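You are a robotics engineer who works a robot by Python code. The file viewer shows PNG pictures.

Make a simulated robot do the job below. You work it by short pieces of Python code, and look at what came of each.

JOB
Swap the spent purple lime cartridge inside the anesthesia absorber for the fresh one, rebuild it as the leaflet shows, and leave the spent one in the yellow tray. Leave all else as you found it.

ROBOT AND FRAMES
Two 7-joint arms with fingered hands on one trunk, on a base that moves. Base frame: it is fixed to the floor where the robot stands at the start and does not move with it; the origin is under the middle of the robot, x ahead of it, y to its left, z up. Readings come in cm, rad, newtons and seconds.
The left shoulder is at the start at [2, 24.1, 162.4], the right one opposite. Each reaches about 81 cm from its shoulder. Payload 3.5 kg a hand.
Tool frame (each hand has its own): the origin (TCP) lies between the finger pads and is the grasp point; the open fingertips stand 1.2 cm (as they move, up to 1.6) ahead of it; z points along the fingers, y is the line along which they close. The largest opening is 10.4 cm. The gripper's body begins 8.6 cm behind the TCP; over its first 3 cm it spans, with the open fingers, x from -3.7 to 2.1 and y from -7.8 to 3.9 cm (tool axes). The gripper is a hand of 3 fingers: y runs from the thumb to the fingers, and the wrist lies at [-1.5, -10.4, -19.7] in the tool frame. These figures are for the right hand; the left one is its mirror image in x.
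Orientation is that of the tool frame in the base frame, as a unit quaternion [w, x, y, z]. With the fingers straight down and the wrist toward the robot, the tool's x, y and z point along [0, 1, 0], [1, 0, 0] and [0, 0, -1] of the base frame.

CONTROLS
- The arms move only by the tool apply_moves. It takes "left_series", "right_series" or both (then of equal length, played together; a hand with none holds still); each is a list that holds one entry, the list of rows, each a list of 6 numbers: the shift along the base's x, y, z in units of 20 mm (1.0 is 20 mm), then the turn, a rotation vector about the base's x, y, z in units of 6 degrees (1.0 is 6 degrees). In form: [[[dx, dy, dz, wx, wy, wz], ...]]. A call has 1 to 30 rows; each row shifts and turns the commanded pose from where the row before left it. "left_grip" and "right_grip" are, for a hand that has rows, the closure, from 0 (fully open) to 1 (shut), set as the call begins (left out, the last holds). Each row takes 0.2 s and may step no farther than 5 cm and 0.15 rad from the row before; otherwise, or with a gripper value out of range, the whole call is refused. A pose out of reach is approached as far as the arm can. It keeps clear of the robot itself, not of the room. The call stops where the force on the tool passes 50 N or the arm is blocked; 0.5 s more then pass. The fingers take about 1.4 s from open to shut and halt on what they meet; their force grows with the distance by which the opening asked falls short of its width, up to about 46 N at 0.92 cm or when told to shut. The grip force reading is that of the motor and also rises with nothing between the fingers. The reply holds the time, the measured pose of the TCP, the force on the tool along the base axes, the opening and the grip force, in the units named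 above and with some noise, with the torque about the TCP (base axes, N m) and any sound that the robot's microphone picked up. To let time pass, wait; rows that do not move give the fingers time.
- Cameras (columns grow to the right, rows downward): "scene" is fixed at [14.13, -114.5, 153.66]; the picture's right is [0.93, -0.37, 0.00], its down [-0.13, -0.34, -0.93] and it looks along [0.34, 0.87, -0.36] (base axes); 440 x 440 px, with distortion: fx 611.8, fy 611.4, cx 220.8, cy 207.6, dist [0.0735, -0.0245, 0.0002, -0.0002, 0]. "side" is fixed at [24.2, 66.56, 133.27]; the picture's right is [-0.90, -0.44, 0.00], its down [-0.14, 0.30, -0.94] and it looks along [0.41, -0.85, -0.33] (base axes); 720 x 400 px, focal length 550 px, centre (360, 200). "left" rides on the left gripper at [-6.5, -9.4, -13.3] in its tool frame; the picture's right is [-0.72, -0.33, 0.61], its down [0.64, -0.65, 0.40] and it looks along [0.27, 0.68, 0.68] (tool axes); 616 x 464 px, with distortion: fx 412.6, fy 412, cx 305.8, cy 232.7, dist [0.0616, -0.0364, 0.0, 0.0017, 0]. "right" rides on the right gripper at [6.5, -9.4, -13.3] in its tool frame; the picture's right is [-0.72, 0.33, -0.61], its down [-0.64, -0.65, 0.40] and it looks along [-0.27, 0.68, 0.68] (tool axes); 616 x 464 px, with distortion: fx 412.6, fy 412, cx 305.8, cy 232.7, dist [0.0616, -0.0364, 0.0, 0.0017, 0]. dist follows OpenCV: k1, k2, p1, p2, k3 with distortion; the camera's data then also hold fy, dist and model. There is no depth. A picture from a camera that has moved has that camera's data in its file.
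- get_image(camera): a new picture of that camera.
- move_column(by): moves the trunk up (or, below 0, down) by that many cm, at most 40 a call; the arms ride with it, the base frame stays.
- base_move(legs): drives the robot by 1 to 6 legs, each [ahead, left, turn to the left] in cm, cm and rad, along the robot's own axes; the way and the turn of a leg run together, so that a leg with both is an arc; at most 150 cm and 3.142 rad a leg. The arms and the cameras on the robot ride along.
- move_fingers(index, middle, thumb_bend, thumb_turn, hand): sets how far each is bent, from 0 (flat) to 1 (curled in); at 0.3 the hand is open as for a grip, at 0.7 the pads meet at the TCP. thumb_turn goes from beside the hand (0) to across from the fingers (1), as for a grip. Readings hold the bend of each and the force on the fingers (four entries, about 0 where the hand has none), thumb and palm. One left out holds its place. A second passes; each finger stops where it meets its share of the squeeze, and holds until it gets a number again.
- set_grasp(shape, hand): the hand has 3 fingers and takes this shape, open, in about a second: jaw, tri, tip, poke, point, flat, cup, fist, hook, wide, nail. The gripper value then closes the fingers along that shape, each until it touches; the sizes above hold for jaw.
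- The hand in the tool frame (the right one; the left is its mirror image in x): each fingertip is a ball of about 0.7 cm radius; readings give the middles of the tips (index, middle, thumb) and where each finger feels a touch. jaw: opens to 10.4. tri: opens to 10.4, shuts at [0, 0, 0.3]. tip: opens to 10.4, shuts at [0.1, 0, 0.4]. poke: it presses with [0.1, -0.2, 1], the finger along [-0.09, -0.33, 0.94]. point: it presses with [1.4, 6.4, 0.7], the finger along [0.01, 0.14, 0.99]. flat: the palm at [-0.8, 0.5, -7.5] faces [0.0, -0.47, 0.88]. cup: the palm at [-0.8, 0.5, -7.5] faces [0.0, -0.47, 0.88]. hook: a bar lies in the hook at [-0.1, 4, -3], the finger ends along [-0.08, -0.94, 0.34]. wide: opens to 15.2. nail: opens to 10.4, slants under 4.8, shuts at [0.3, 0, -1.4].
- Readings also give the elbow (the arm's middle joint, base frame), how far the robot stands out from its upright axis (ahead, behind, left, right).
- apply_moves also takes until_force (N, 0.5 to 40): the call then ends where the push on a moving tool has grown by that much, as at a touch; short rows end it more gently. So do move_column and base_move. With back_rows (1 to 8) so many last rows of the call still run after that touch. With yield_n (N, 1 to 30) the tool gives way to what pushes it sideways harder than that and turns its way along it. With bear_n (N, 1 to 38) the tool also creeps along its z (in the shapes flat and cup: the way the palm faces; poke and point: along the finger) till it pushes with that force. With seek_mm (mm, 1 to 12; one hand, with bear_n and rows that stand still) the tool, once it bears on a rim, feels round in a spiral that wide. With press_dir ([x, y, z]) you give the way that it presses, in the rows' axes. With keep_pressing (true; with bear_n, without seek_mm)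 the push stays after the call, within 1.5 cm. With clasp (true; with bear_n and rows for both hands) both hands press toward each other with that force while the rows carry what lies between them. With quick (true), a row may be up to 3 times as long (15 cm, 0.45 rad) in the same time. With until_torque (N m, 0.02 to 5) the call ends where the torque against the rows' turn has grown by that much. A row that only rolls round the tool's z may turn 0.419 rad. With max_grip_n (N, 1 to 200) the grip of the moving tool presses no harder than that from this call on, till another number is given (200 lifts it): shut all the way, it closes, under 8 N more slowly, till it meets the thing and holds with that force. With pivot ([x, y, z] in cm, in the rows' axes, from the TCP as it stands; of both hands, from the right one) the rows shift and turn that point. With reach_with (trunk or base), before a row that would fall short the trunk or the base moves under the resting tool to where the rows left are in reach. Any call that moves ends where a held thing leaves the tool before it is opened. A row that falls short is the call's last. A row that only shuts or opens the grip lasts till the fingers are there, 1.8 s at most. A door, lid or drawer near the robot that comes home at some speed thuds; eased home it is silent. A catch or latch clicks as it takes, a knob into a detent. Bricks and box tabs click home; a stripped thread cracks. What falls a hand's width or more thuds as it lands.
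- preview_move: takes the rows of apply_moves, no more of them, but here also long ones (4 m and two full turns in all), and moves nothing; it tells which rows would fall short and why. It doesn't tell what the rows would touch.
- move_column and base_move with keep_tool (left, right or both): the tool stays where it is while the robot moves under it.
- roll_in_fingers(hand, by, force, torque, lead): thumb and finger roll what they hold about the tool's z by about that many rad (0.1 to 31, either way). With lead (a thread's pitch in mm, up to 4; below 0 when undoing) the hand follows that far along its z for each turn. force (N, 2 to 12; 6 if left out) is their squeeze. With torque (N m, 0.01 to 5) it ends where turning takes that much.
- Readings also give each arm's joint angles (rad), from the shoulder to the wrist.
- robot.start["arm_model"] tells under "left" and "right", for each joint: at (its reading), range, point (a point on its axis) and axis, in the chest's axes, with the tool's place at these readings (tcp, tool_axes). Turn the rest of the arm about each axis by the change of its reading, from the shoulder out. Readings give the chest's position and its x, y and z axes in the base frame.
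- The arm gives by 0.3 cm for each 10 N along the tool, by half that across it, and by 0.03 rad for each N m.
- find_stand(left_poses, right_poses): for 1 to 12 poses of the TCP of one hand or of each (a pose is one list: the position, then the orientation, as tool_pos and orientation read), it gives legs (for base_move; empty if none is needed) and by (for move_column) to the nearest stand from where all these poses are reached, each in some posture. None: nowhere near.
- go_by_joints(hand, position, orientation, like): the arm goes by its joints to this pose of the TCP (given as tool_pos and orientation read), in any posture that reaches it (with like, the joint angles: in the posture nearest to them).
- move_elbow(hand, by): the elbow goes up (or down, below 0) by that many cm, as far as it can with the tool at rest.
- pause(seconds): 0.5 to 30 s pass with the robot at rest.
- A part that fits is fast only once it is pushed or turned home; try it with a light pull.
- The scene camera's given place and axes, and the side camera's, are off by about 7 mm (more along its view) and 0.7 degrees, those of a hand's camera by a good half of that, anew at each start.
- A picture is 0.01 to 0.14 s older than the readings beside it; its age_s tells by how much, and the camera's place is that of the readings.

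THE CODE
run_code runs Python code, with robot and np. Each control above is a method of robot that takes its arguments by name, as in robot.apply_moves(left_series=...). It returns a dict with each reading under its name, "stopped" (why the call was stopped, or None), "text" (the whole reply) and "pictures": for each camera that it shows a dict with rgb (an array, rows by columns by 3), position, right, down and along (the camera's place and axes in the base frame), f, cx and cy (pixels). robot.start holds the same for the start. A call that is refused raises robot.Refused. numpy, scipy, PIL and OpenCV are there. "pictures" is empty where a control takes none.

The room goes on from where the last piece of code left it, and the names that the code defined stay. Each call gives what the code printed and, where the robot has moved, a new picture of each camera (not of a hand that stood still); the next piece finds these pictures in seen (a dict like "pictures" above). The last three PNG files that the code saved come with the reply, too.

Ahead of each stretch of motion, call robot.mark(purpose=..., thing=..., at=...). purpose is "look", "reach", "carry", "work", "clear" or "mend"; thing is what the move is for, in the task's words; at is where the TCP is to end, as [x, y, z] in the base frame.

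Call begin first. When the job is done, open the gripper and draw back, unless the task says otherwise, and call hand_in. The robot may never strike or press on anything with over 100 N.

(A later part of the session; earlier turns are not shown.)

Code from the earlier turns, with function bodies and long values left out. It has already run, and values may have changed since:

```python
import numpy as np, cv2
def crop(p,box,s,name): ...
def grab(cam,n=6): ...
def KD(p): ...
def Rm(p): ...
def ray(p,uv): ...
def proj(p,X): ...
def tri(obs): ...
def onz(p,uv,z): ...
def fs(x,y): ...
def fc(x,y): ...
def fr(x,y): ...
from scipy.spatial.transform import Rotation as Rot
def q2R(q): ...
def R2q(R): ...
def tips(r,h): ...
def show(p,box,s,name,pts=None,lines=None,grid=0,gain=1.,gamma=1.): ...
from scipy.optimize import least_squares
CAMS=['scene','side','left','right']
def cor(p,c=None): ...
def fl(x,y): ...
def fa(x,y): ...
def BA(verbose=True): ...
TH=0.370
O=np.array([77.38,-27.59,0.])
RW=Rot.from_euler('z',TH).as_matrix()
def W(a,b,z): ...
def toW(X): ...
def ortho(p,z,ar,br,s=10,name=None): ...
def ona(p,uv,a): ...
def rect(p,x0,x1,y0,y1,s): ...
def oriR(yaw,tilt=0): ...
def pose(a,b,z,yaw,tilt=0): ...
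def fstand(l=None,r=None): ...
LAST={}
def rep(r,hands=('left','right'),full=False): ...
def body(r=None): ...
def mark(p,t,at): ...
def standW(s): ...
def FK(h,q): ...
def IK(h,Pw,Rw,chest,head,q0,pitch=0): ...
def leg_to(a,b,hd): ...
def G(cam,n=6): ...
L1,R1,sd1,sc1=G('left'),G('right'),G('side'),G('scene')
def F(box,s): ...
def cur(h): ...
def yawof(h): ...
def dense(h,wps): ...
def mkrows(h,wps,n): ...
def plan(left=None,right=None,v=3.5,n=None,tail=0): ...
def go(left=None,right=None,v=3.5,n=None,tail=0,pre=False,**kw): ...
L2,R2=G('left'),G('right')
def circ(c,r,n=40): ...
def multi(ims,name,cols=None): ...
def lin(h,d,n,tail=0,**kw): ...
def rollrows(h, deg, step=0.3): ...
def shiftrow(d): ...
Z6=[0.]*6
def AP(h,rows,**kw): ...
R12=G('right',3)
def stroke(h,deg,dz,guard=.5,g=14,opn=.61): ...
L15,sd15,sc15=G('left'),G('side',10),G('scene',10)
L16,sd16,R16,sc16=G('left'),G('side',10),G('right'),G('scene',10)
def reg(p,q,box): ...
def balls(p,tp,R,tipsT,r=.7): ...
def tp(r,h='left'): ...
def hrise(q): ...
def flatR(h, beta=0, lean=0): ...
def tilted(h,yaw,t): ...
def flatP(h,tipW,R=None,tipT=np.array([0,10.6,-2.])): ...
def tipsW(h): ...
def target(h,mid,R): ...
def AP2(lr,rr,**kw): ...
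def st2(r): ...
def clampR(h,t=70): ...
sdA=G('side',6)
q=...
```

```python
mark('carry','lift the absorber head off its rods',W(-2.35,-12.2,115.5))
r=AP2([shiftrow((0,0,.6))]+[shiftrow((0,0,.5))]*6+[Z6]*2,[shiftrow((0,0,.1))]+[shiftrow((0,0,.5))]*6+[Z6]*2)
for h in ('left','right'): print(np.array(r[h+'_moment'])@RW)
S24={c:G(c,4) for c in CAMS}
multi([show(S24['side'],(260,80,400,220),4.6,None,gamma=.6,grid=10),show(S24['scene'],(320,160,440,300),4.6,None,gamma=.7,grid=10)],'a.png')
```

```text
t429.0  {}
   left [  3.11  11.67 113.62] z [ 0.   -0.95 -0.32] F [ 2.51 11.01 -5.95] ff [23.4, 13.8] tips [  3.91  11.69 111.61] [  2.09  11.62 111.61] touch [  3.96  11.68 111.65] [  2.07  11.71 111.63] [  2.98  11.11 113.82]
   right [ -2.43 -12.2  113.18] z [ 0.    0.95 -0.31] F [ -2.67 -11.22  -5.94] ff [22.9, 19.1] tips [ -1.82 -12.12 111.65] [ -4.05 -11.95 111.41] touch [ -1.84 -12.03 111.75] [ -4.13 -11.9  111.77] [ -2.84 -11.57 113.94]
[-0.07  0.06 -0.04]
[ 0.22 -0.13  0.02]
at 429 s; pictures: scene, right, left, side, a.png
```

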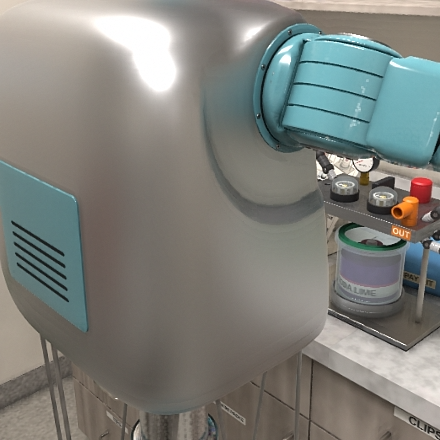

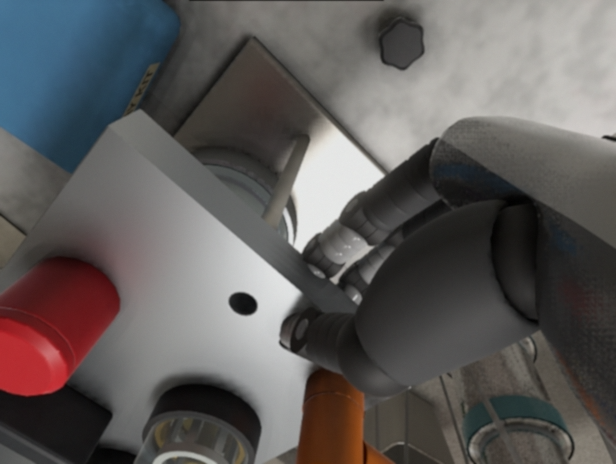

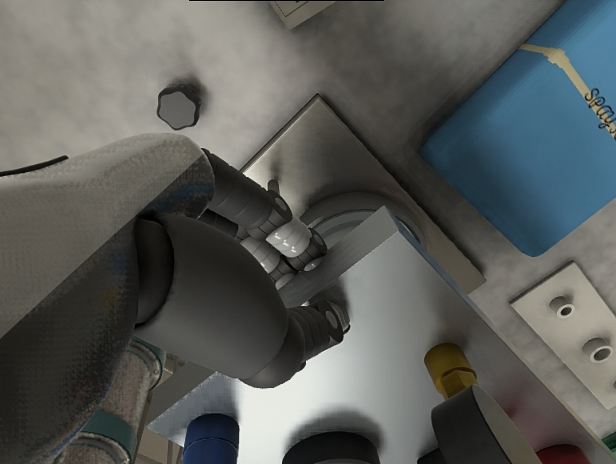

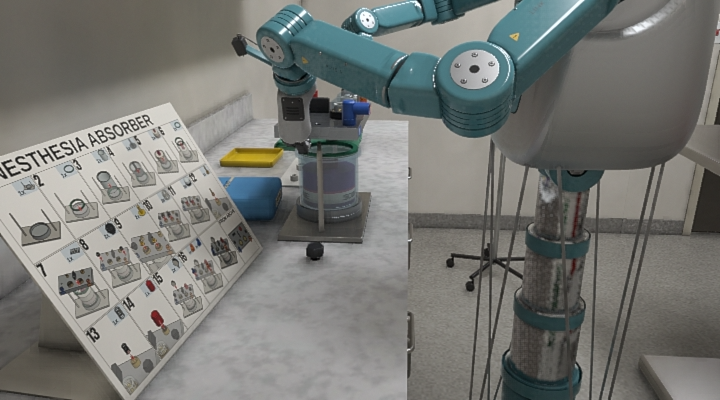

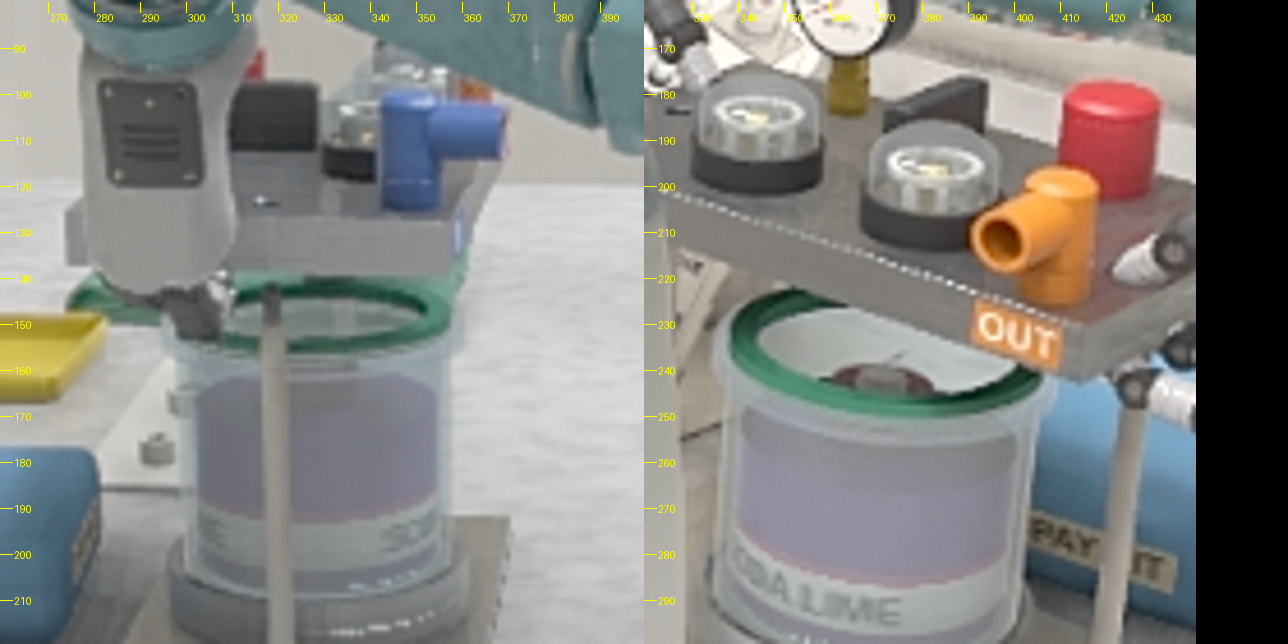

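```python
def holeR(p):
    g=cv2.cvtColor(p['rgb'],cv2.COLOR_RGB2GRAY)[270:340,205:275].astype(float); m=g<0.45*np.median(g)
    n,l,s,c=cv2.connectedComponentsWithStats(m.astype(np.uint8)); k=1+np.argmax(s[1:,4]); return np.round(c[k]+[205,270],1)
def inhand(tag,S0_):
    S={c:G(c,2) for c in ('left','right')}
    f=lambda x:x if isinstance(x,str) else np.round(np.array(x,float),1).tolist()
    print(tag,'L gauge',f(reg(S0_['left'],S['left'],(410,335,490,410))),'L blue',f(reg(S0_['left'],S['left'],(170,400,255,455))),'R red',f(reg(S0_['right'],S['right'],(20,245,130,330))),'R hole',f(reg(S0_['right'],S['right'],(222,285,262,322))))
    return S
r=AP2([shiftrow((0,0,.6))]*4+[Z6]*3,[shiftrow((0,0,.6))]*4+[Z6]*3); S25=inhand('lift',S24)
r=robot.pause(seconds=1.5); st2(r); S26=inhand('pause',S24)
```

```text
t430.6  {}
   left [  3.    11.68 116.17] z [ 0.01 -0.95 -0.32] F [ 2.84 12.33 -6.77] ff [24.1, 13.7] tips [  3.8   11.7  114.16] [  1.71  11.53 114.09] touch [  3.76  11.68 114.13] [  1.67  11.64 114.28] [  2.95  11.15 116.45]
   right [ -2.37 -12.25 115.69] z [ 0.    0.95 -0.31] F [ -3.3  -12.18  -5.52] ff [23.8, 14.6] tips [ -1.63 -12.07 114.18] [ -3.92 -12.03 113.82] touch [ -1.59 -12.24 114.25] [ -3.85 -11.97 114.22] [ -2.56 -11.4  116.32]
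lift L gauge [1.5, -5.1] L blue [2.5, 6.5] R red [-4.5, -9.3] R hole [-6.5, -7.7]
t432.1  {}
   left [  3.    11.68 116.17] z [ 0.01 -0.95 -0.32] F [ 3.12 12.74 -7.03] ff [23.7, 14.3] tips [  3.65  11.73 114.2 ] [  1.71  11.52 114.09] touch [  3.71  11.71 114.17] [  1.71  11.63 114.28] [  2.96  11.18 116.5 ]
   right [ -2.37 -12.26 115.67] z [ 0.    0.95 -0.31] F [ -3.09 -12.79  -5.79] ff [23.2, 15.2] tips [ -1.48 -12.16 114.1 ] [ -3.77 -12.   113.78] touch [ -1.45 -12.18 114.06] [ -3.78 -12.04 114.22] [ -2.43 -11.53 116.3 ]
pause L gauge [1.1, -4.7] L blue [2.4, 6.1] R red [-6.7, -8.5] R hole [-8.2, -8.1]
at 432 s; pictures: scene, right, left, side
```

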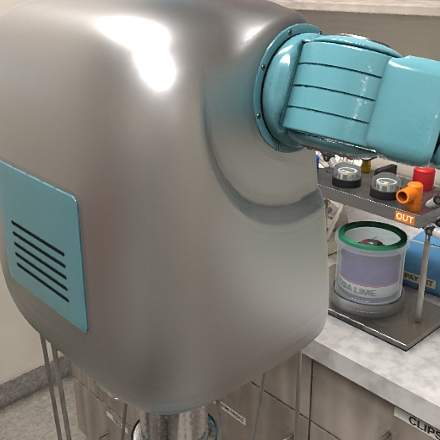

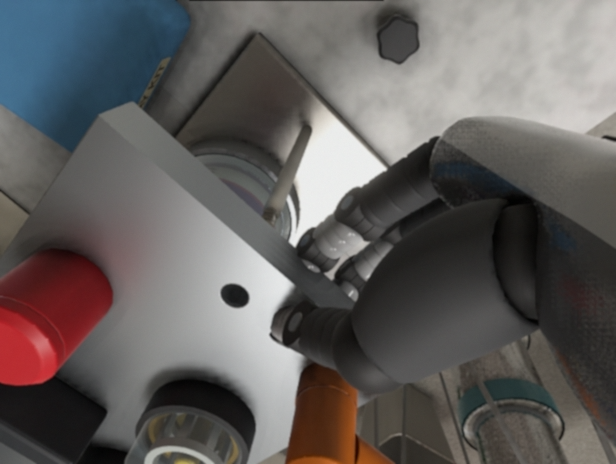

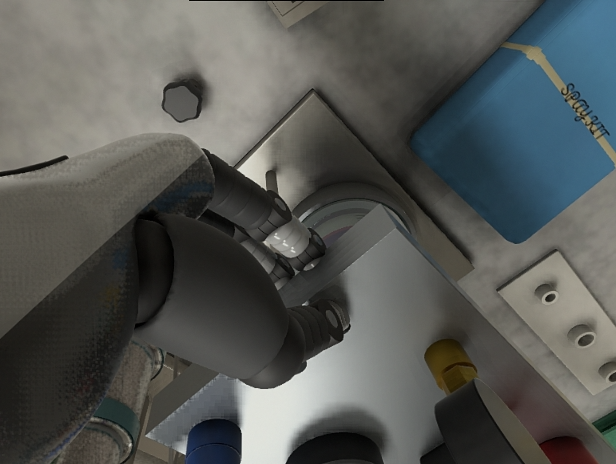

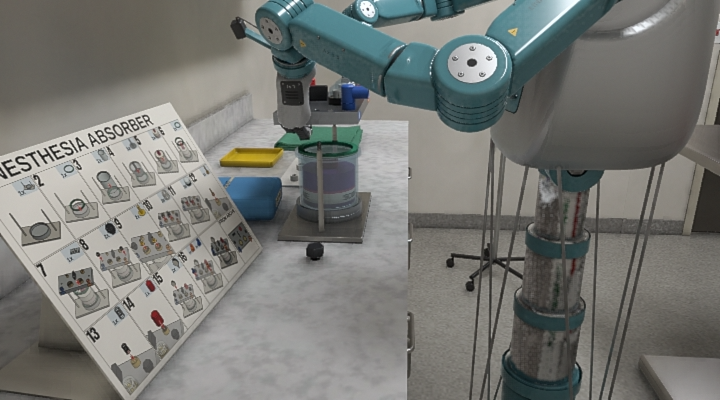

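```python
HL,HD,HT,HH=12.93,7.5,2.08,10.85
def headT(x): # a,b,z, rotvec(deg) in W -> function of head points to base points
    Rr=Rot.from_rotvec(np.radians(x[3:])).as_matrix()
    return lambda P:(np.atleast_2d(P)@Rr.T+x[:3])@RW.T+O
def headlines(x):
    T=headT(np.array(x,float)); c=np.array([[HD,HL,0],[-HD,HL,0],[-HD,-HL,0],[HD,-HL,0],[HD,HL,0]])
    seg=lambda P:np.vstack([np.linspace(P[i],P[i+1],12) for i in range(len(P)-1)])
    t=np.linspace(0,6.29,24); ring=lambda a,b,z,r:np.c_[a+r*np.cos(t),b+r*np.sin(t),z+0*t]
    return [T(seg(c)),T(seg(c-[0,0,HT]))]+[T(ring(0,s*HH,0,.55)) for s in (1,-1)]
HP={'BLt':(HD,HL,0),'BLb':(HD,HL,-HT),'FLt':(-HD,HL,0),'FLb':(-HD,HL,-HT),'BRt':(HD,-HL,0),'BRb':(HD,-HL,-HT),'FRt':(-HD,-HL,0),'FRb':(-HD,-HL,-HT),'hR':(0,-HH,0),'hL':(0,HH,0)}
def fithead(obs,x0):
    cp={id(p):cor(p) for p,_,_ in obs}
    f=lambda x:np.concatenate([proj(cp[id(p)],headT(x)(np.array(HP[n],float)))[0]-uv for p,n,uv in obs])
    s=least_squares(f,np.array(x0,float)); print('head',s.x,'res',np.round(s.fun,1)); return s.x
x0=[.2,-.2,116.3,0,0,0]
show(cor(S26['left']),(120,170,500,464),3.3,'a.png',None,headlines(x0),gamma=.6,grid=20)
show(cor(S26['right']),(40,70,400,400),3.3,'b.png',None,headlines(x0),gamma=.6,grid=20)
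sd26,sc26=G('side'),G('scene')
multi([show(cor(sd26),(260,60,400,200),4.6,None,None,headlines(x0),gamma=.6,grid=10),show(cor(sc26),(300,140,440,280),4.6,None,None,headlines(x0),gamma=.7,grid=10)],'c.png')
```

```text
at 432 s; pictures: a.png, b.png, c.png
```

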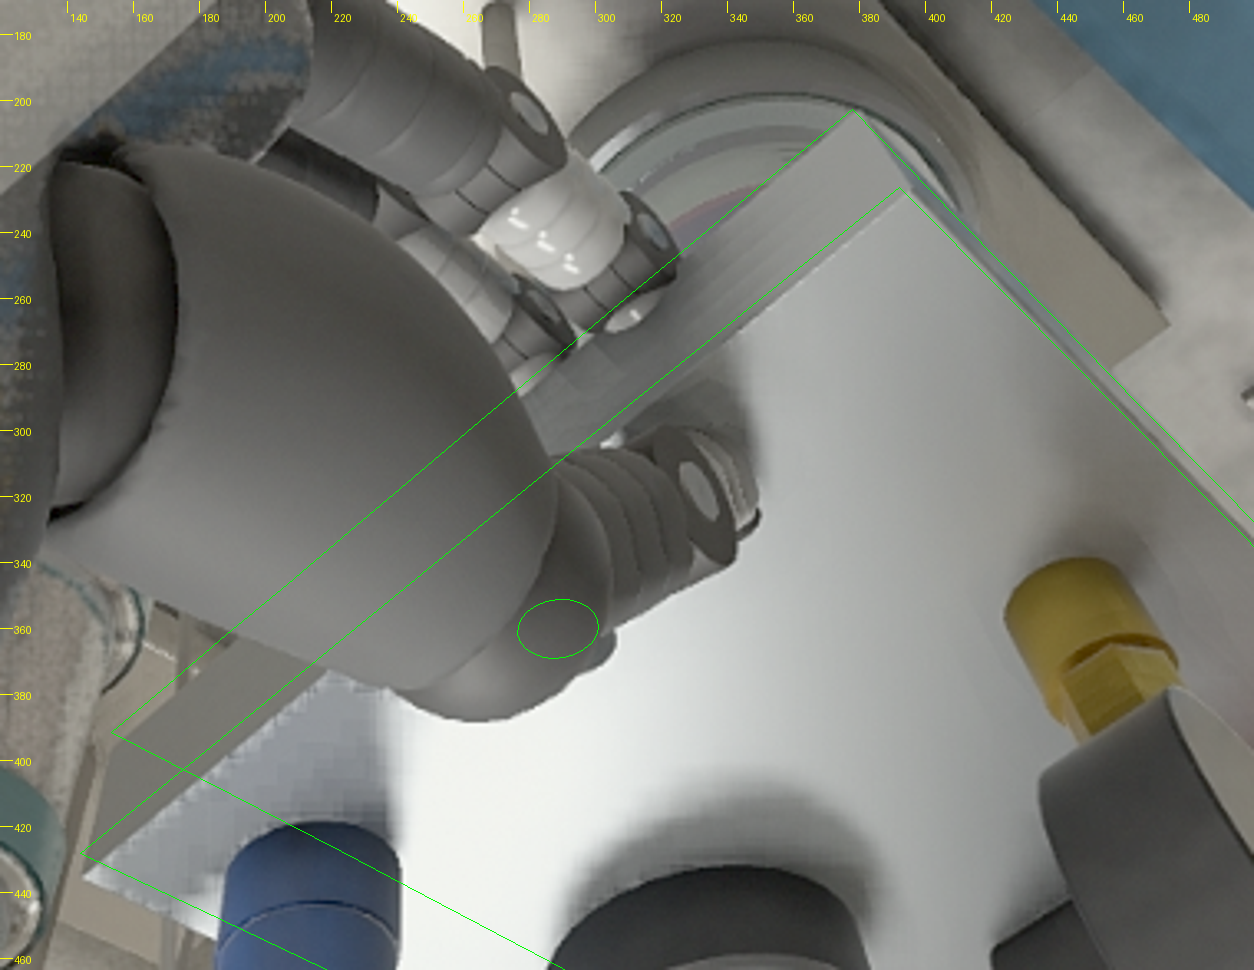

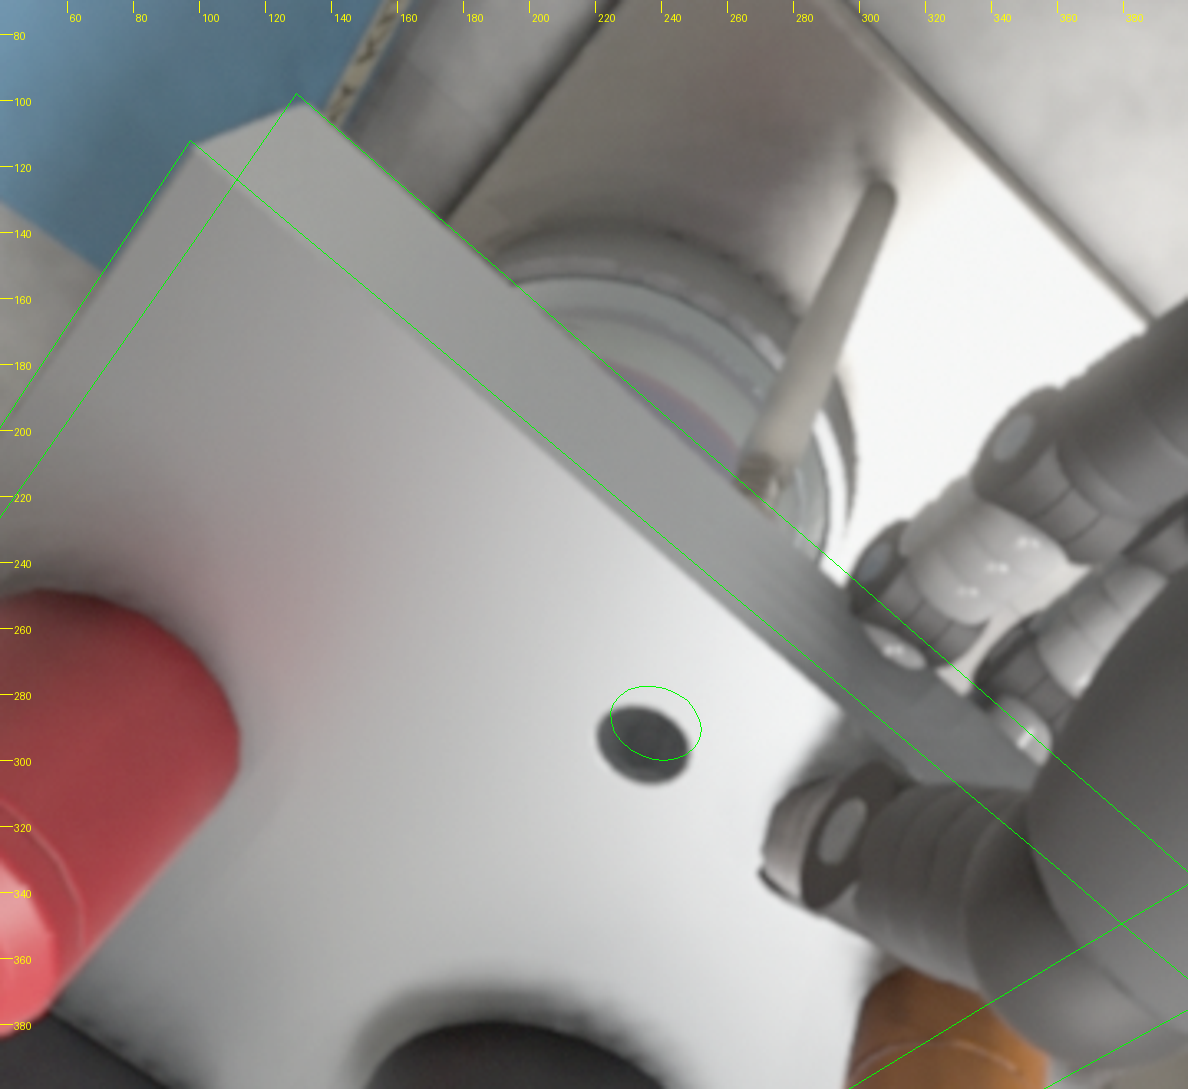

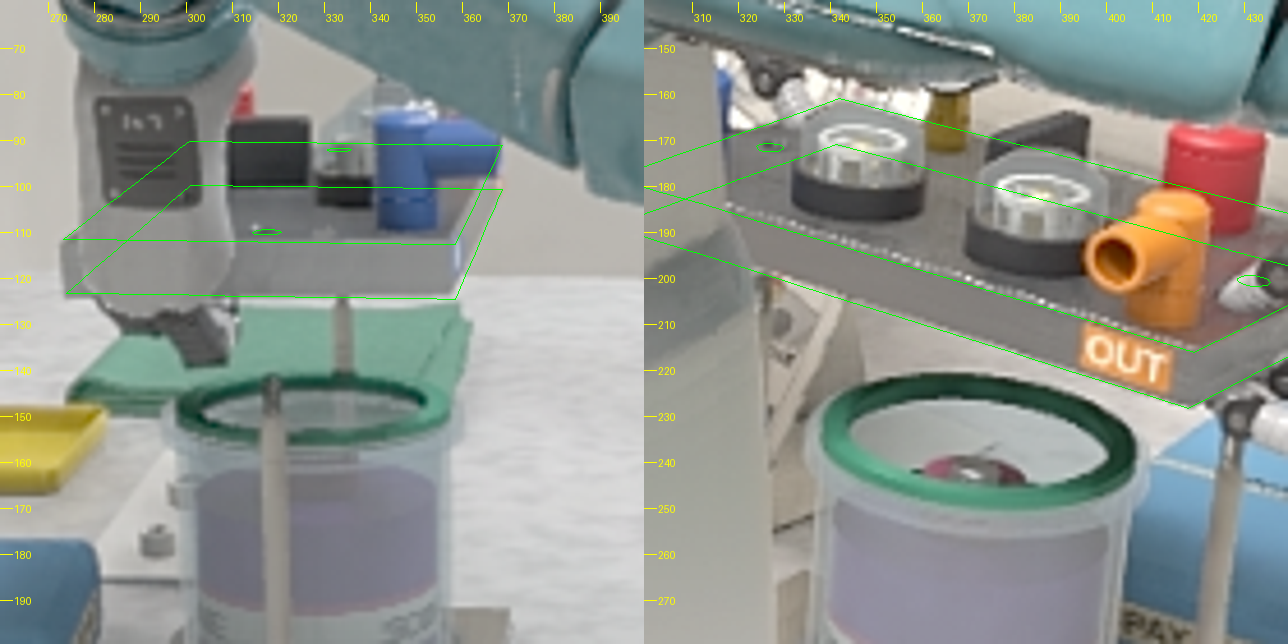

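```python
HC=np.array([.2,-.2,116.3])
def Rz(d): return Rot.from_euler('z',np.radians(d)).as_matrix()
rel={h:(cur(h)[0]-HC,RW.T@cur(h)[1]) for h in ('left','right')}
for zc in (127,132):
  for h in ('left','right'):
    P=np.array([3.6,-60.6,96.1])+Rz(-27)@rel[h][0]; R=RW@Rz(-27)@rel[h][1]
    q,e,el=IK(h,W(*P),R,W(-45.3,-44.6,zc),TH-np.radians(27),np.array(LAST[h+'_joint angles'])); print(zc,h,P,q,round(e,2),el)
lg=leg_to(-46.3,-44,-27); print(lg)
```

```text
127 left [ 11.48 -51.29  95.97] [ 0.95  0.6  -0.83  1.02  1.56 -1.45  1.78] 0.0 [ -5.75 -20.65 113.4 ]
127 right [ -4.17 -70.18  95.47] [ 1.1   0.58 -1.36  1.43  1.66 -1.04  2.25] 0.0 [-39.31 -90.54 115.5 ]
132 left [ 11.48 -51.29  95.97] [ 0.89  0.52 -0.78  0.87  1.49 -1.4   1.66] 0.0 [ -6.6  -22.54 116.53]
132 right [ -4.17 -70.18  95.47] [ 1.01  0.53 -1.35  1.32  1.63 -0.99  2.15] 0.0 [-39.21 -89.03 117.93]
[11.021436302762178, -42.75349267446282, -0.4670557441988876]
at 432 s; pictures: none, as the robot has not moved
```

```python
lg=leg_to(-46.5,-46,-27)
mark('carry','the absorber head to a rest on the folded towel',W(-4.2,-70.2,95.5))
r=robot.base_move(legs=[lg]); st2(r); body(); S27=inhand('drive',S26)
```

```text
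t435.2  {}
   left [  3.73 -57.55 116.06] z [-0.42 -0.85 -0.32] F [ 7.81  9.63 -5.6 ] ff [22.9, 15.1] tips [  4.48 -57.84 114.01] [  2.72 -57.19 114.06] touch [  4.44 -57.8  114.04] [  2.85 -57.07 114.22] [  3.44 -57.88 116.29]
   right [-11.7  -76.41 115.64] z [ 0.43  0.85 -0.31] F [ -7.71 -10.2   -5.7 ] ff [20.1, 16.5] tips [-10.9  -76.66 114.18] [-12.91 -75.5  113.78] touch [-10.91 -76.74 114.19] [-12.89 -75.48 114.16] [-11.44 -75.74 116.37]
chest [-45.77 -46.17 141.95] [[0.9949, -0.0987, -0.02], [0.0987, 0.9951, 0.0005], [0.0199, -0.0025, 0.9998]] out [58.4, 24.0, 45.1, 52.7] travel [-51.4, 24.1] base [-46.59 -45.71   0.  ] -26.98631215066177
drive L gauge [0.7, 0.6] L blue [-0.2, -3.8] R red [1.9, 0.1] R hole [2.8, 1.0]
at 435 s; pictures: scene, right, left, side
```

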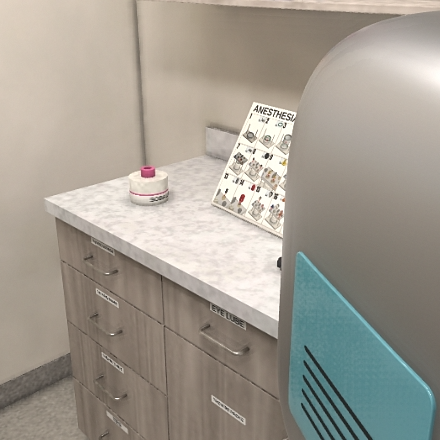

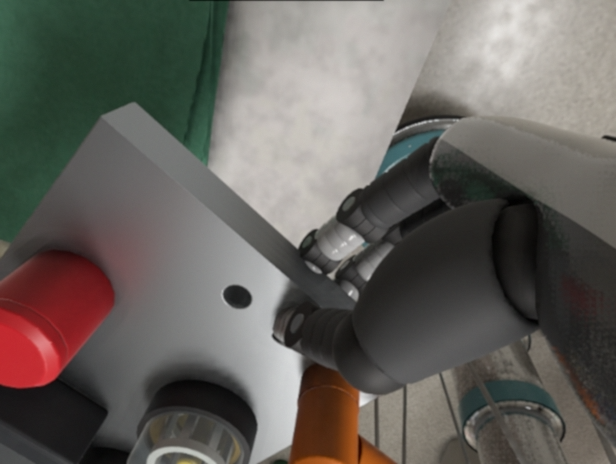

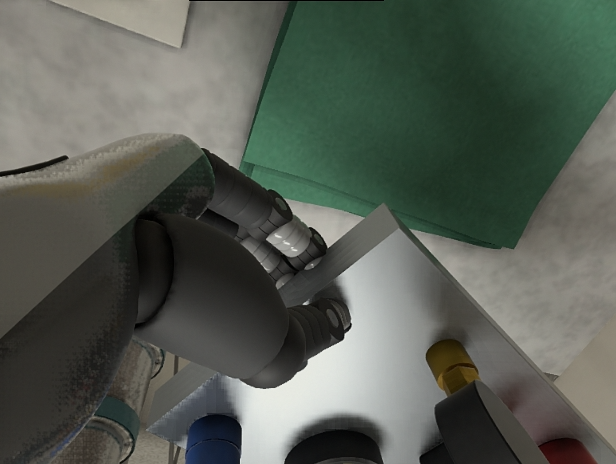

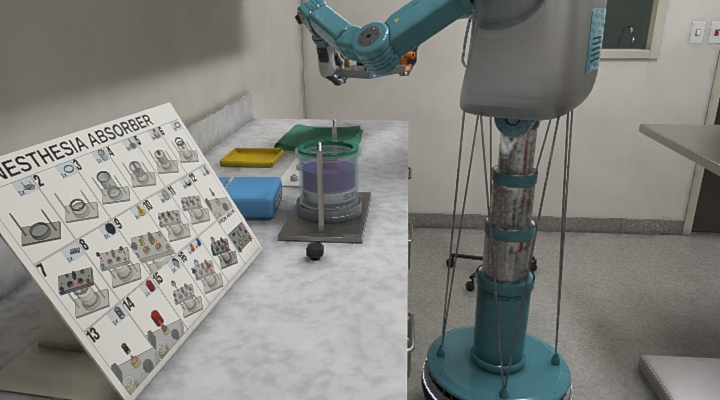

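```python
L27,R27,sc27,sd27=G('left'),G('right'),G('scene',10),G('side',10)
multi([ortho(cor(L27),93.9,(-8,22),(-82,-42),16).point(lambda v:int(255*(v/255)**.6)),ortho(cor(R27),93.9,(-8,22),(-82,-42),16).point(lambda v:int(255*(v/255)**.6))],'a.png')
multi([show(cor(sc27),(120,155,180,215),10,None,grid=10),show(cor(sd27),(270,110,370,210),6,None,gamma=.6,grid=10)],'b.png')
```

```text
at 435 s; pictures: a.png, b.png
```

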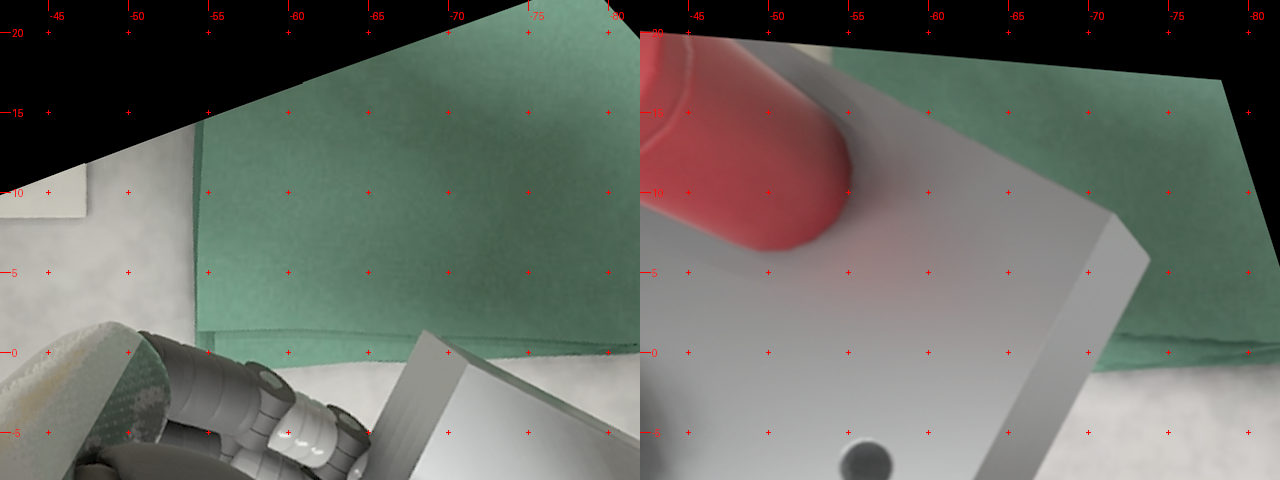

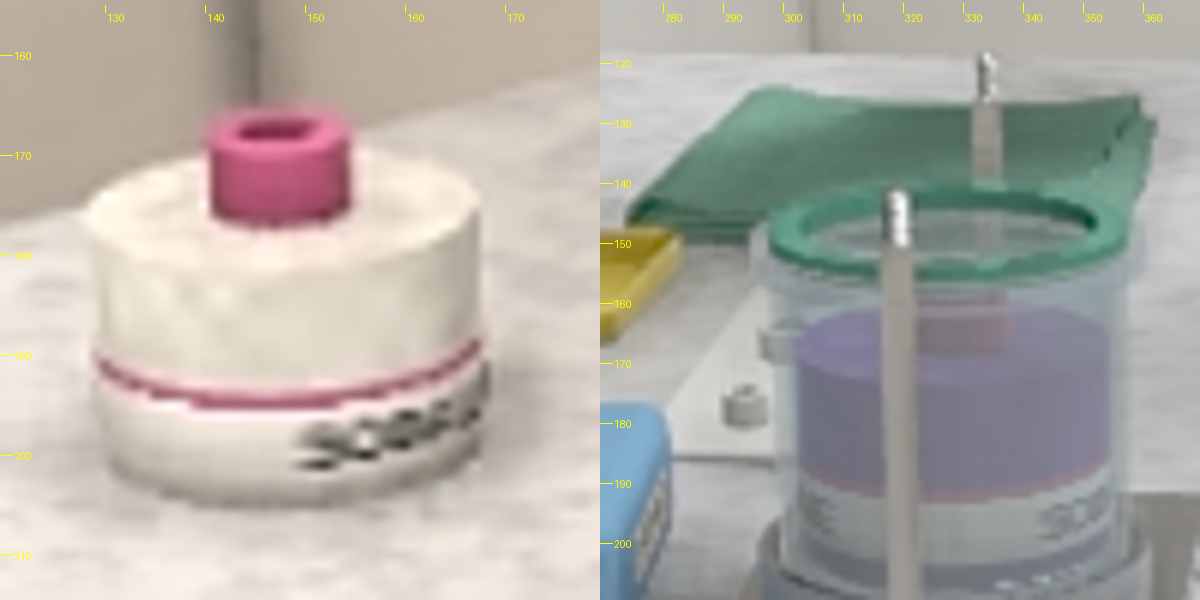

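```python
r=robot.move_column(by=-13); st2(r); body()
def both(d,n,tail=2,**kw):
    if n>=5:
        v=np.minimum(1,np.minimum(np.arange(n)+.7,n-np.arange(n)-.4)/2.5); v=v/v.sum()
    else: v=np.ones(n)/n
    rows=[shiftrow(np.array(d)*k) for k in v]+[Z6]*tail
    return AP2(rows,rows,**kw)
mid=(cur('left')[0]+cur('right')[0])/2; print(mid)
if not r['stopped']:
    r=both((3.7-mid[0],-60.92-mid[1],98.6-mid[2]),9); S28=inhand('over',S26)
```

```text
t437.4  {}
   left [  3.73 -57.5  103.3 ] z [-0.42 -0.85 -0.32] F [ 7.4   9.68 -6.2 ] ff [22.6, 15.0] tips [  4.48 -57.79 101.25] [  2.73 -57.13 101.3 ] touch [  4.45 -57.83 101.36] [  2.76 -57.06 101.45] [  3.51 -57.85 103.61]
   right [-11.71 -76.13 102.81] z [ 0.43  0.85 -0.31] F [-7.87 -9.5  -5.6 ] ff [20.2, 16.7] tips [-10.9  -76.38 101.35] [-12.92 -75.22 100.95] touch [-11.08 -76.53 101.42] [-12.9  -75.28 101.29] [-11.43 -75.46 103.53]
chest [-44.15 -46.82 128.95] [[0.9926, -0.0985, -0.0705], [0.0988, 0.9951, -0.0001], [0.0702, -0.0069, 0.9975]] out [58.4, 24.0, 44.0, 52.8] travel [-38.4, 37.1] base [-46.6  -45.72   0.  ] -26.98631215066177
[ -3.99 -66.81 103.06]
t440.1  {}
   left [ 11.49 -51.75  98.79] z [-0.42 -0.85 -0.31] F [ 7.19  8.22 -6.48] ff [22.3, 14.2] tips [ 12.23 -52.04  96.74] [ 10.45 -51.22  96.65] touch [ 12.23 -52.13  96.75] [ 10.42 -51.22  96.65] [ 11.18 -51.87  98.94]
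   right [ -3.9  -70.47  98.16] z [ 0.43  0.85 -0.32] F [-7.3  -8.62 -6.3 ] ff [17.1, 19.6] tips [ -2.76 -70.9   96.64] [ -4.57 -69.91  96.24] touch [ -2.87 -70.97  96.79] [ -4.58 -69.79  96.64] [ -3.51 -70.04  98.99]
over L gauge [-3.1, 4.0] L blue [-1.6, -10.5] R red [-9.4, 11.1] R hole [-4.2, 1.2]
at 440 s; pictures: scene, right, left, side
```

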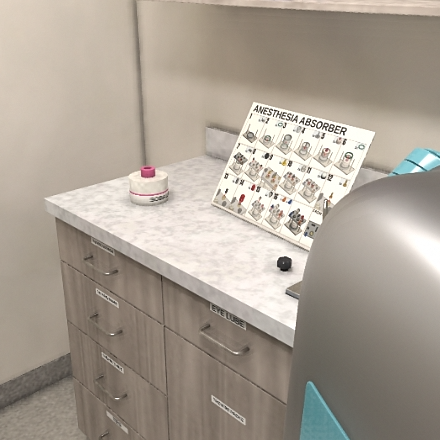

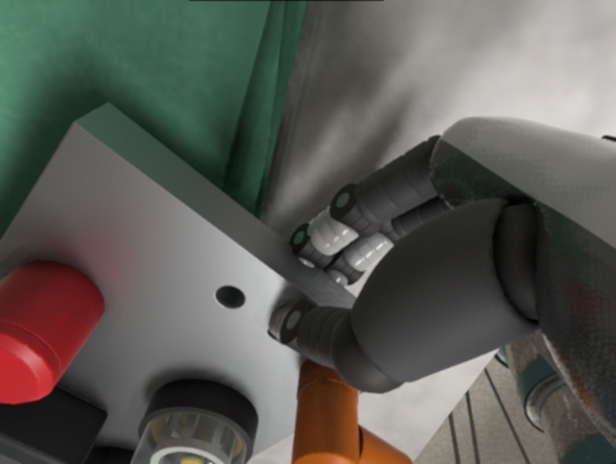

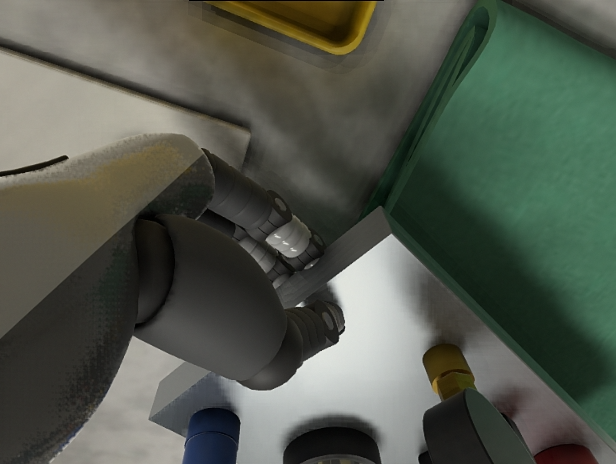

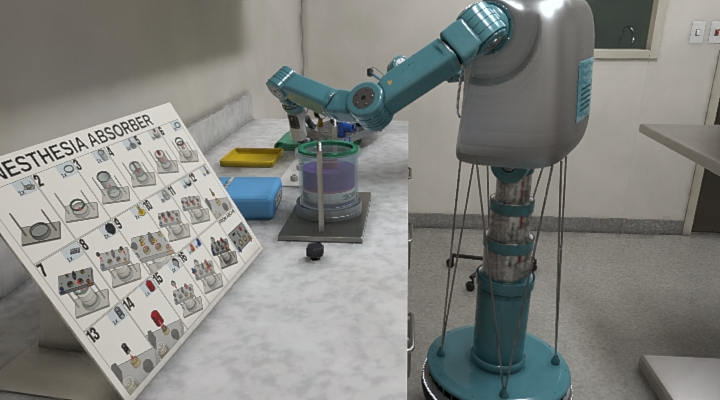

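```python
r=both((0,0,-2.0),4)
for i in range(5):
    fz=r['left_mean force'][2]+r['right_mean force'][2]
    if fz>-3: break
    r=both((0,0,-.4),2)
S29=inhand('down',S26)
```

```text
t441.9  {}
   left [ 11.31 -51.69  96.57] z [-0.42 -0.85 -0.32] F [ 6.29  7.33 -7.44] ff [22.9, 14.9] tips [ 12.06 -51.98  94.52] [ 10.38 -51.26  94.51] touch [ 12.05 -52.03  94.59] [ 10.32 -51.22  94.52] [ 11.04 -51.97  96.74]
   right [ -3.95 -70.31  96.15] z [ 0.43  0.85 -0.31] F [-6.16 -7.25 -5.7 ] ff [23.7, 16.1] tips [ -3.11 -70.53  94.37] [ -4.97 -69.69  94.19] touch [ -3.14 -70.64  94.69] [ -4.96 -69.57  94.57] [ -3.5  -69.82  96.85]
t443.2  {}
   left [ 11.45 -51.67  96.47] z [-0.42 -0.85 -0.32] F [ 5.97  8.39 -1.09] ff [21.7, 22.6] tips [ 12.21 -51.95  94.42] [ 10.37 -51.23  94.28] touch [ 12.2  -52.02  94.47] [ 10.4  -51.22  94.48] [ 11.17 -51.95  96.67]
   right [ -4.05 -70.34  95.9 ] z [ 0.43  0.85 -0.31] F [-6.91 -8.16 -5.3 ] ff [23.9, 16.0] tips [ -3.02 -70.59  94.19] [ -5.24 -69.51  93.91] touch [ -3.08 -70.77  94.36] [ -5.09 -69.52  94.33] [ -3.56 -69.74  96.61]
t444.1  {}
   left [ 11.5  -51.61  96.5 ] z [-0.41 -0.85 -0.33] F [5.5  9.19 5.32] ff [21.4, 31.6] tips [ 12.26 -51.87  94.46] [ 10.5  -51.12  94.47] touch [ 12.28 -51.9   94.52] [ 10.54 -51.18  94.53] [ 11.26 -51.89  96.74]
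   right [ -3.96 -70.4   95.77] z [ 0.43  0.85 -0.31] F [-7.49 -7.31 -0.64] ff [24.0, 22.5] tips [ -2.93 -70.66  94.06] [ -5.15 -69.57  93.79] touch [ -3.02 -70.78  94.38] [ -5.19 -69.49  94.23] [ -3.48 -69.78  96.47]
down L gauge [0.4, 1.0] L blue [0.9, -4.6] R red [-4.9, 0.7] R hole [-2.0, -3.8]
at 444 s; pictures: scene, right, left, side
```

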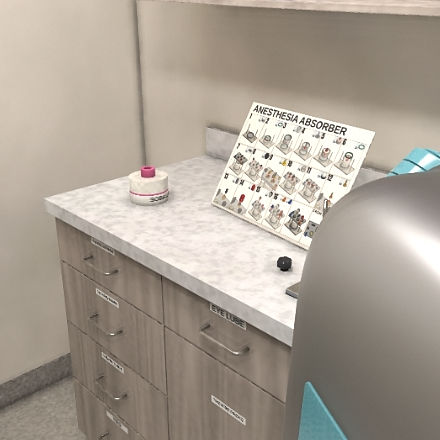

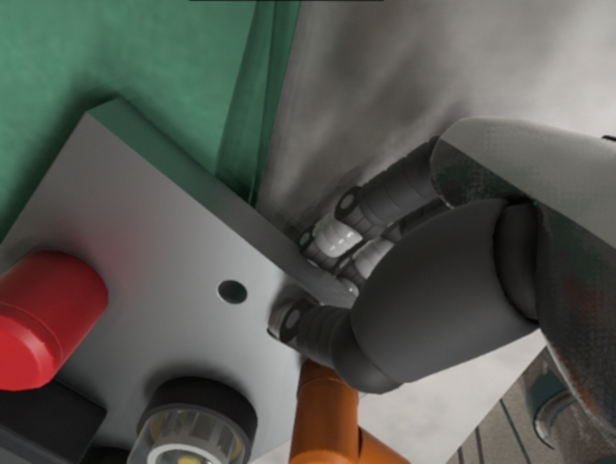

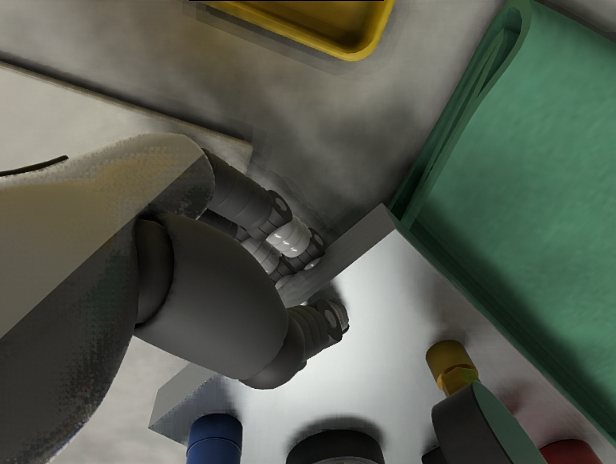

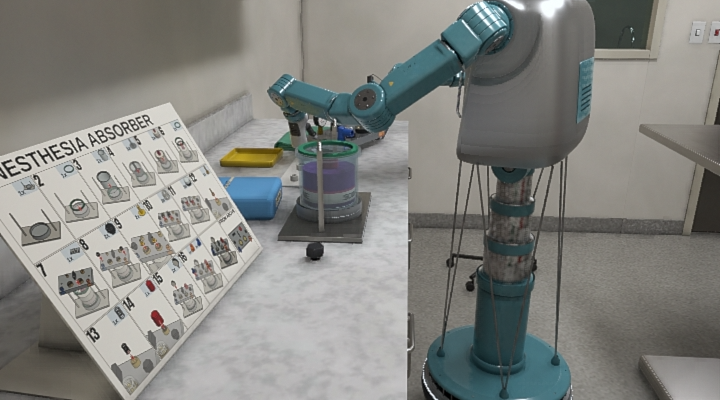

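```python
UH=Rz(-27)@[1,0,0]; VH=Rz(-27)@[0,1,0]
def pivrows(h,axisW,deg,piv,n,shift=(0,0,0)):
    p=cur(h)[0]; rows=[]; prev=p
    for i in range(1,n+1):
        Rr=Rot.from_rotvec(np.array(axisW)*np.radians(deg)*i/n); q=piv+Rr.apply(p-piv)+np.array(shift)*i/n
        rows.append([float(x) for x in list(RW@(q-prev)/2)+list(RW@np.array(axisW)*deg/n/6)]); prev=q
    return rows
lr=pivrows('left',UH,12,tipsW('left')[:2].mean(0),8,(0,0,.2)); rr=pivrows('right',UH,-12,tipsW('right')[:2].mean(0),8)
r=AP2(lr+[Z6]*2,rr+[Z6]*2); print(r['left_finger forces'],r['right_finger forces'])
```

```text
t446.3  {}
   left [ 11.26 -51.91  96.17] z [-0.38 -0.79 -0.48] F [ 8.3  10.   -5.45] ff [33.5, 18.2] tips [ 12.19 -51.89  94.07] [ 10.43 -51.19  93.84] touch [ 12.67 -51.1   94.09] [ 10.57 -51.14  94.05] [ 10.92 -52.67  96.23]
   right [ -3.79 -70.21  95.58] z [ 0.4   0.78 -0.48] F [ -8.68 -11.22  -5.26] ff [29.9, 20.3] tips [ -3.01 -70.87  93.71] [ -4.95 -69.87  93.37] touch [ -3.56 -71.9   94.07] [ -4.95 -69.77  93.78] [ -3.21 -69.11  96.17]
[33.5, 18.2, 0.1, 0.0, 45.5, 0.0] [29.9, 20.3, 0.0, 0.1, 44.5, 0.1]
at 446 s; pictures: scene, right, left, side
```

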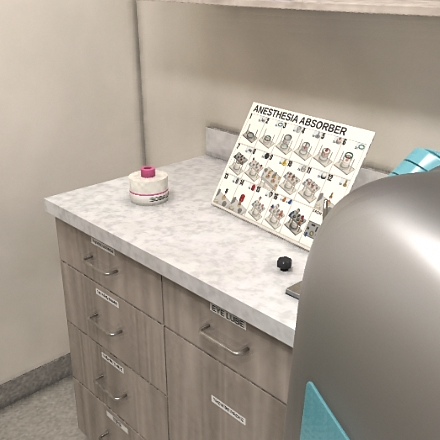

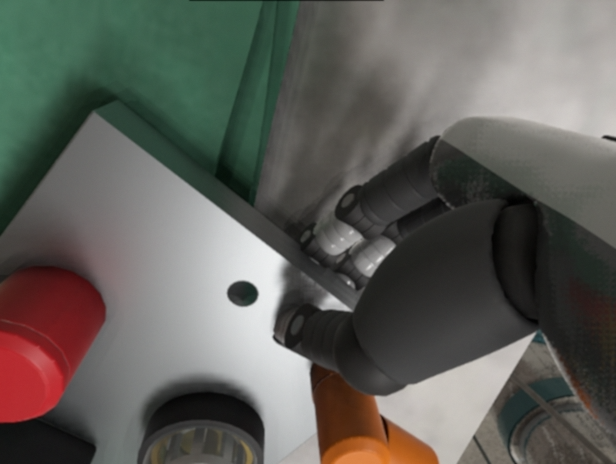

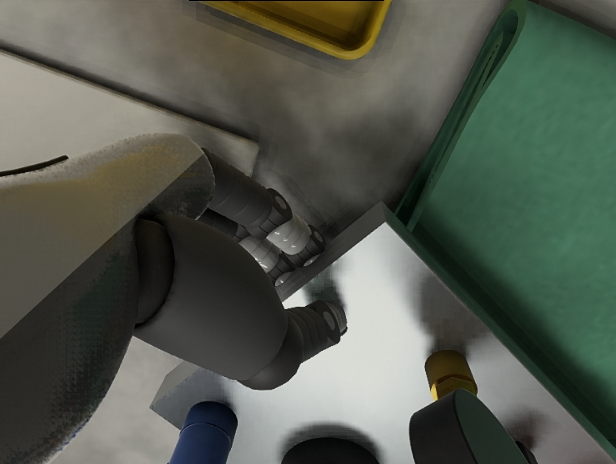

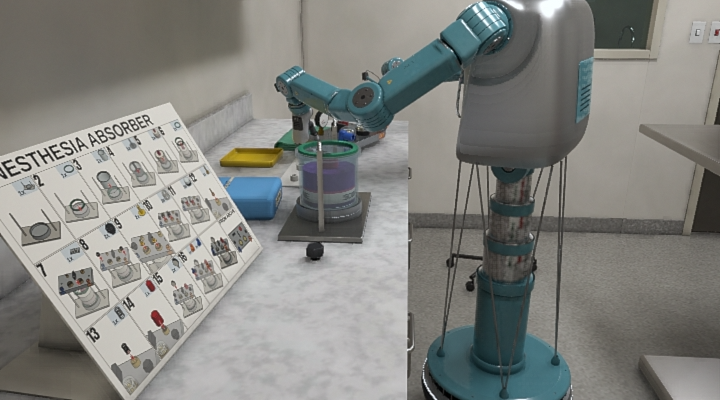

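```python
r=both((0,0,-.4),2); print(r['left_finger forces'],r['right_finger forces'])
S30={c:G(c,4) for c in ('left','right','side')}
multi([show(S30['left'],(320,100,616,400),2.2,None,gamma=.55),show(S30['right'],(40,60,336,360),2.2,None,gamma=.55)],'a.png')
```

```text
t447.2  {}
   left [ 11.14 -51.78  95.95] z [-0.39 -0.79 -0.48] F [ 7.49 10.43 -2.94] ff [31.3, 17.6] tips [ 12.05 -51.77  93.83] [ 10.41 -51.12  93.68] touch [ 12.52 -50.96  93.97] [ 10.4  -50.98  93.76] [ 10.73 -52.49  96.09]
   right [ -3.89 -70.11  95.32] z [ 0.4   0.78 -0.48] F [ -8.72 -11.66  -2.57] ff [28.4, 20.7] tips [ -3.14 -70.75  93.67] [ -5.02 -69.65  93.25] touch [ -3.64 -71.82  93.85] [ -4.91 -69.75  93.54] [ -3.52 -68.93  95.92]
[31.3, 17.6, 0.1, 0.0, 46.0, 0.1] [28.4, 20.7, 0.0, 0.0, 44.7, 0.1]
at 447 s; pictures: scene, side, a.png
```

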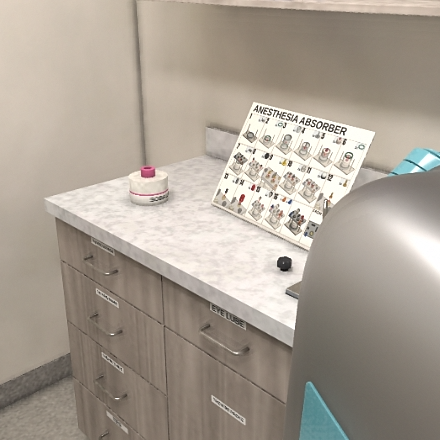

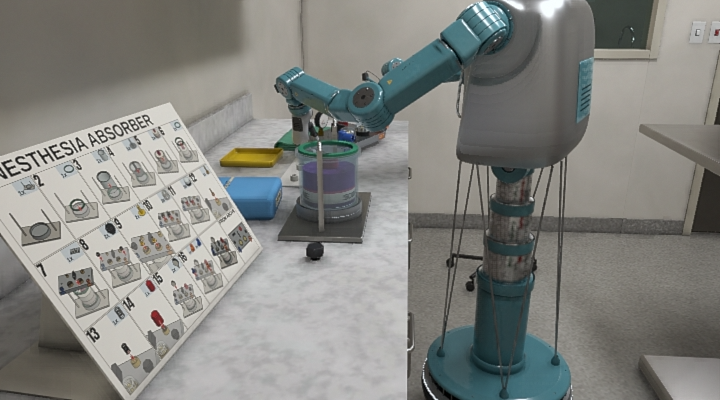

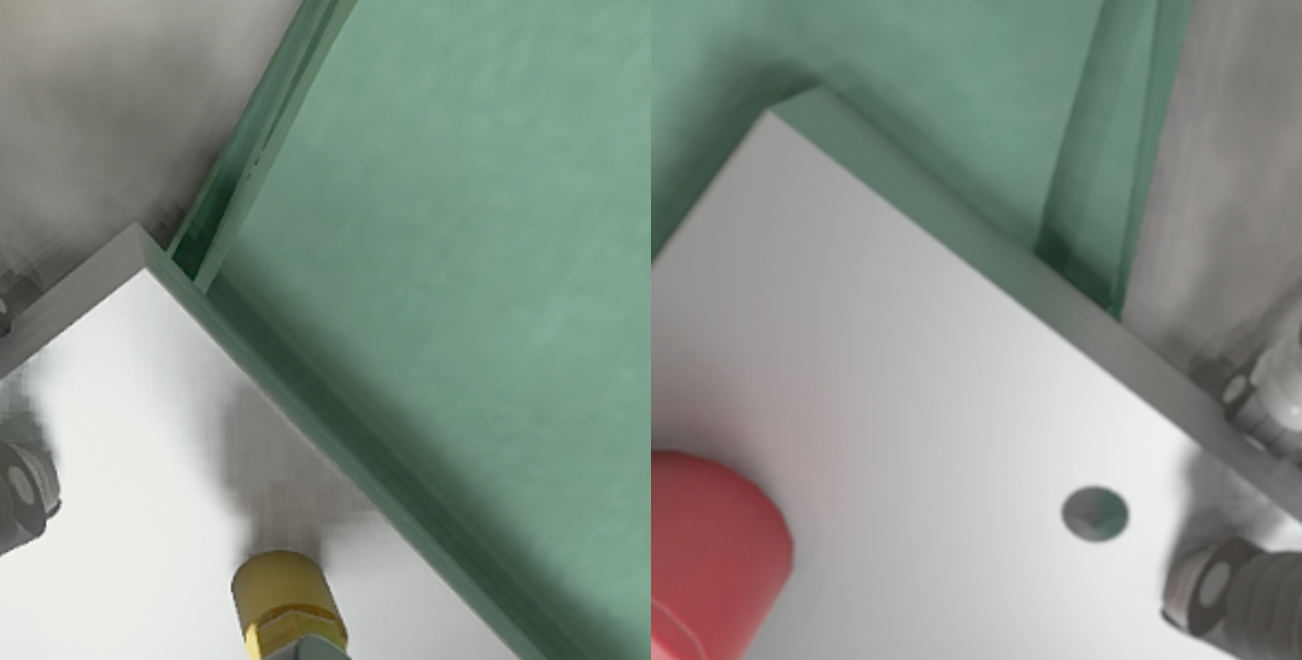

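```python
r=both((0,0,-.3),2); print(r['left_finger forces'],r['right_finger forces'])
r=AP2([shiftrow(VH*.15)]*2+[Z6]*3,[shiftrow(-VH*.15)]*2+[Z6]*3,max_grip_n=8); print(r['left_finger forces'],r['right_finger forces'],r['left_finger_gap'],r['right_finger_gap'])
```

```text
t448.2  {}
   left [ 11.07 -51.9   95.87] z [-0.39 -0.79 -0.48] F [ 8.82 10.58 -1.19] ff [31.8, 18.4] tips [ 11.98 -51.89  93.75] [ 10.34 -51.25  93.6 ] touch [ 12.45 -51.09  93.88] [ 10.37 -51.12  93.74] [ 10.57 -52.55  96.01]
   right [ -3.87 -70.15  95.22] z [ 0.4   0.78 -0.48] F [ -9.12 -12.07   2.66] ff [28.9, 25.7] tips [ -3.18 -70.75  93.54] [ -4.93 -69.57  93.24] touch [ -3.68 -71.78  93.81] [ -4.88 -69.67  93.54] [ -3.51 -68.93  95.99]
[31.8, 18.4, 0.0, 0.0, 47.9, 0.1] [28.9, 25.7, 0.0, 0.1, 46.9, 0.0]
t449.7  {}
   left [ 11.18 -51.87  95.69] z [-0.38 -0.78 -0.5 ] F [ 5.97  6.99 -1.19] ff [9.5, 8.6] tips [ 11.93 -51.78  93.78] [ 10.28 -51.08  93.64] touch [ 12.33 -50.96  93.86] [ 10.3  -51.04  93.84] [ 10.43 -52.83  96.1 ]
   right [ -3.95 -70.18  94.99] z [ 0.39  0.78 -0.49] F [-4.77 -7.56 -0.47] ff [10.1, 11.0] tips [ -3.4  -70.7   93.48] [ -5.15 -69.61  93.38] touch [ -3.76 -71.84  93.76] [ -5.12 -69.62  93.76] [ -3.34 -68.8   95.98]
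[9.5, 8.6, 0.1, 0.0, 12.5, 0.0] [10.1, 11.0, 0.0, 0.0, 15.5, 0.0] 1.28 0.62
at 450 s; pictures: scene, right, side
```

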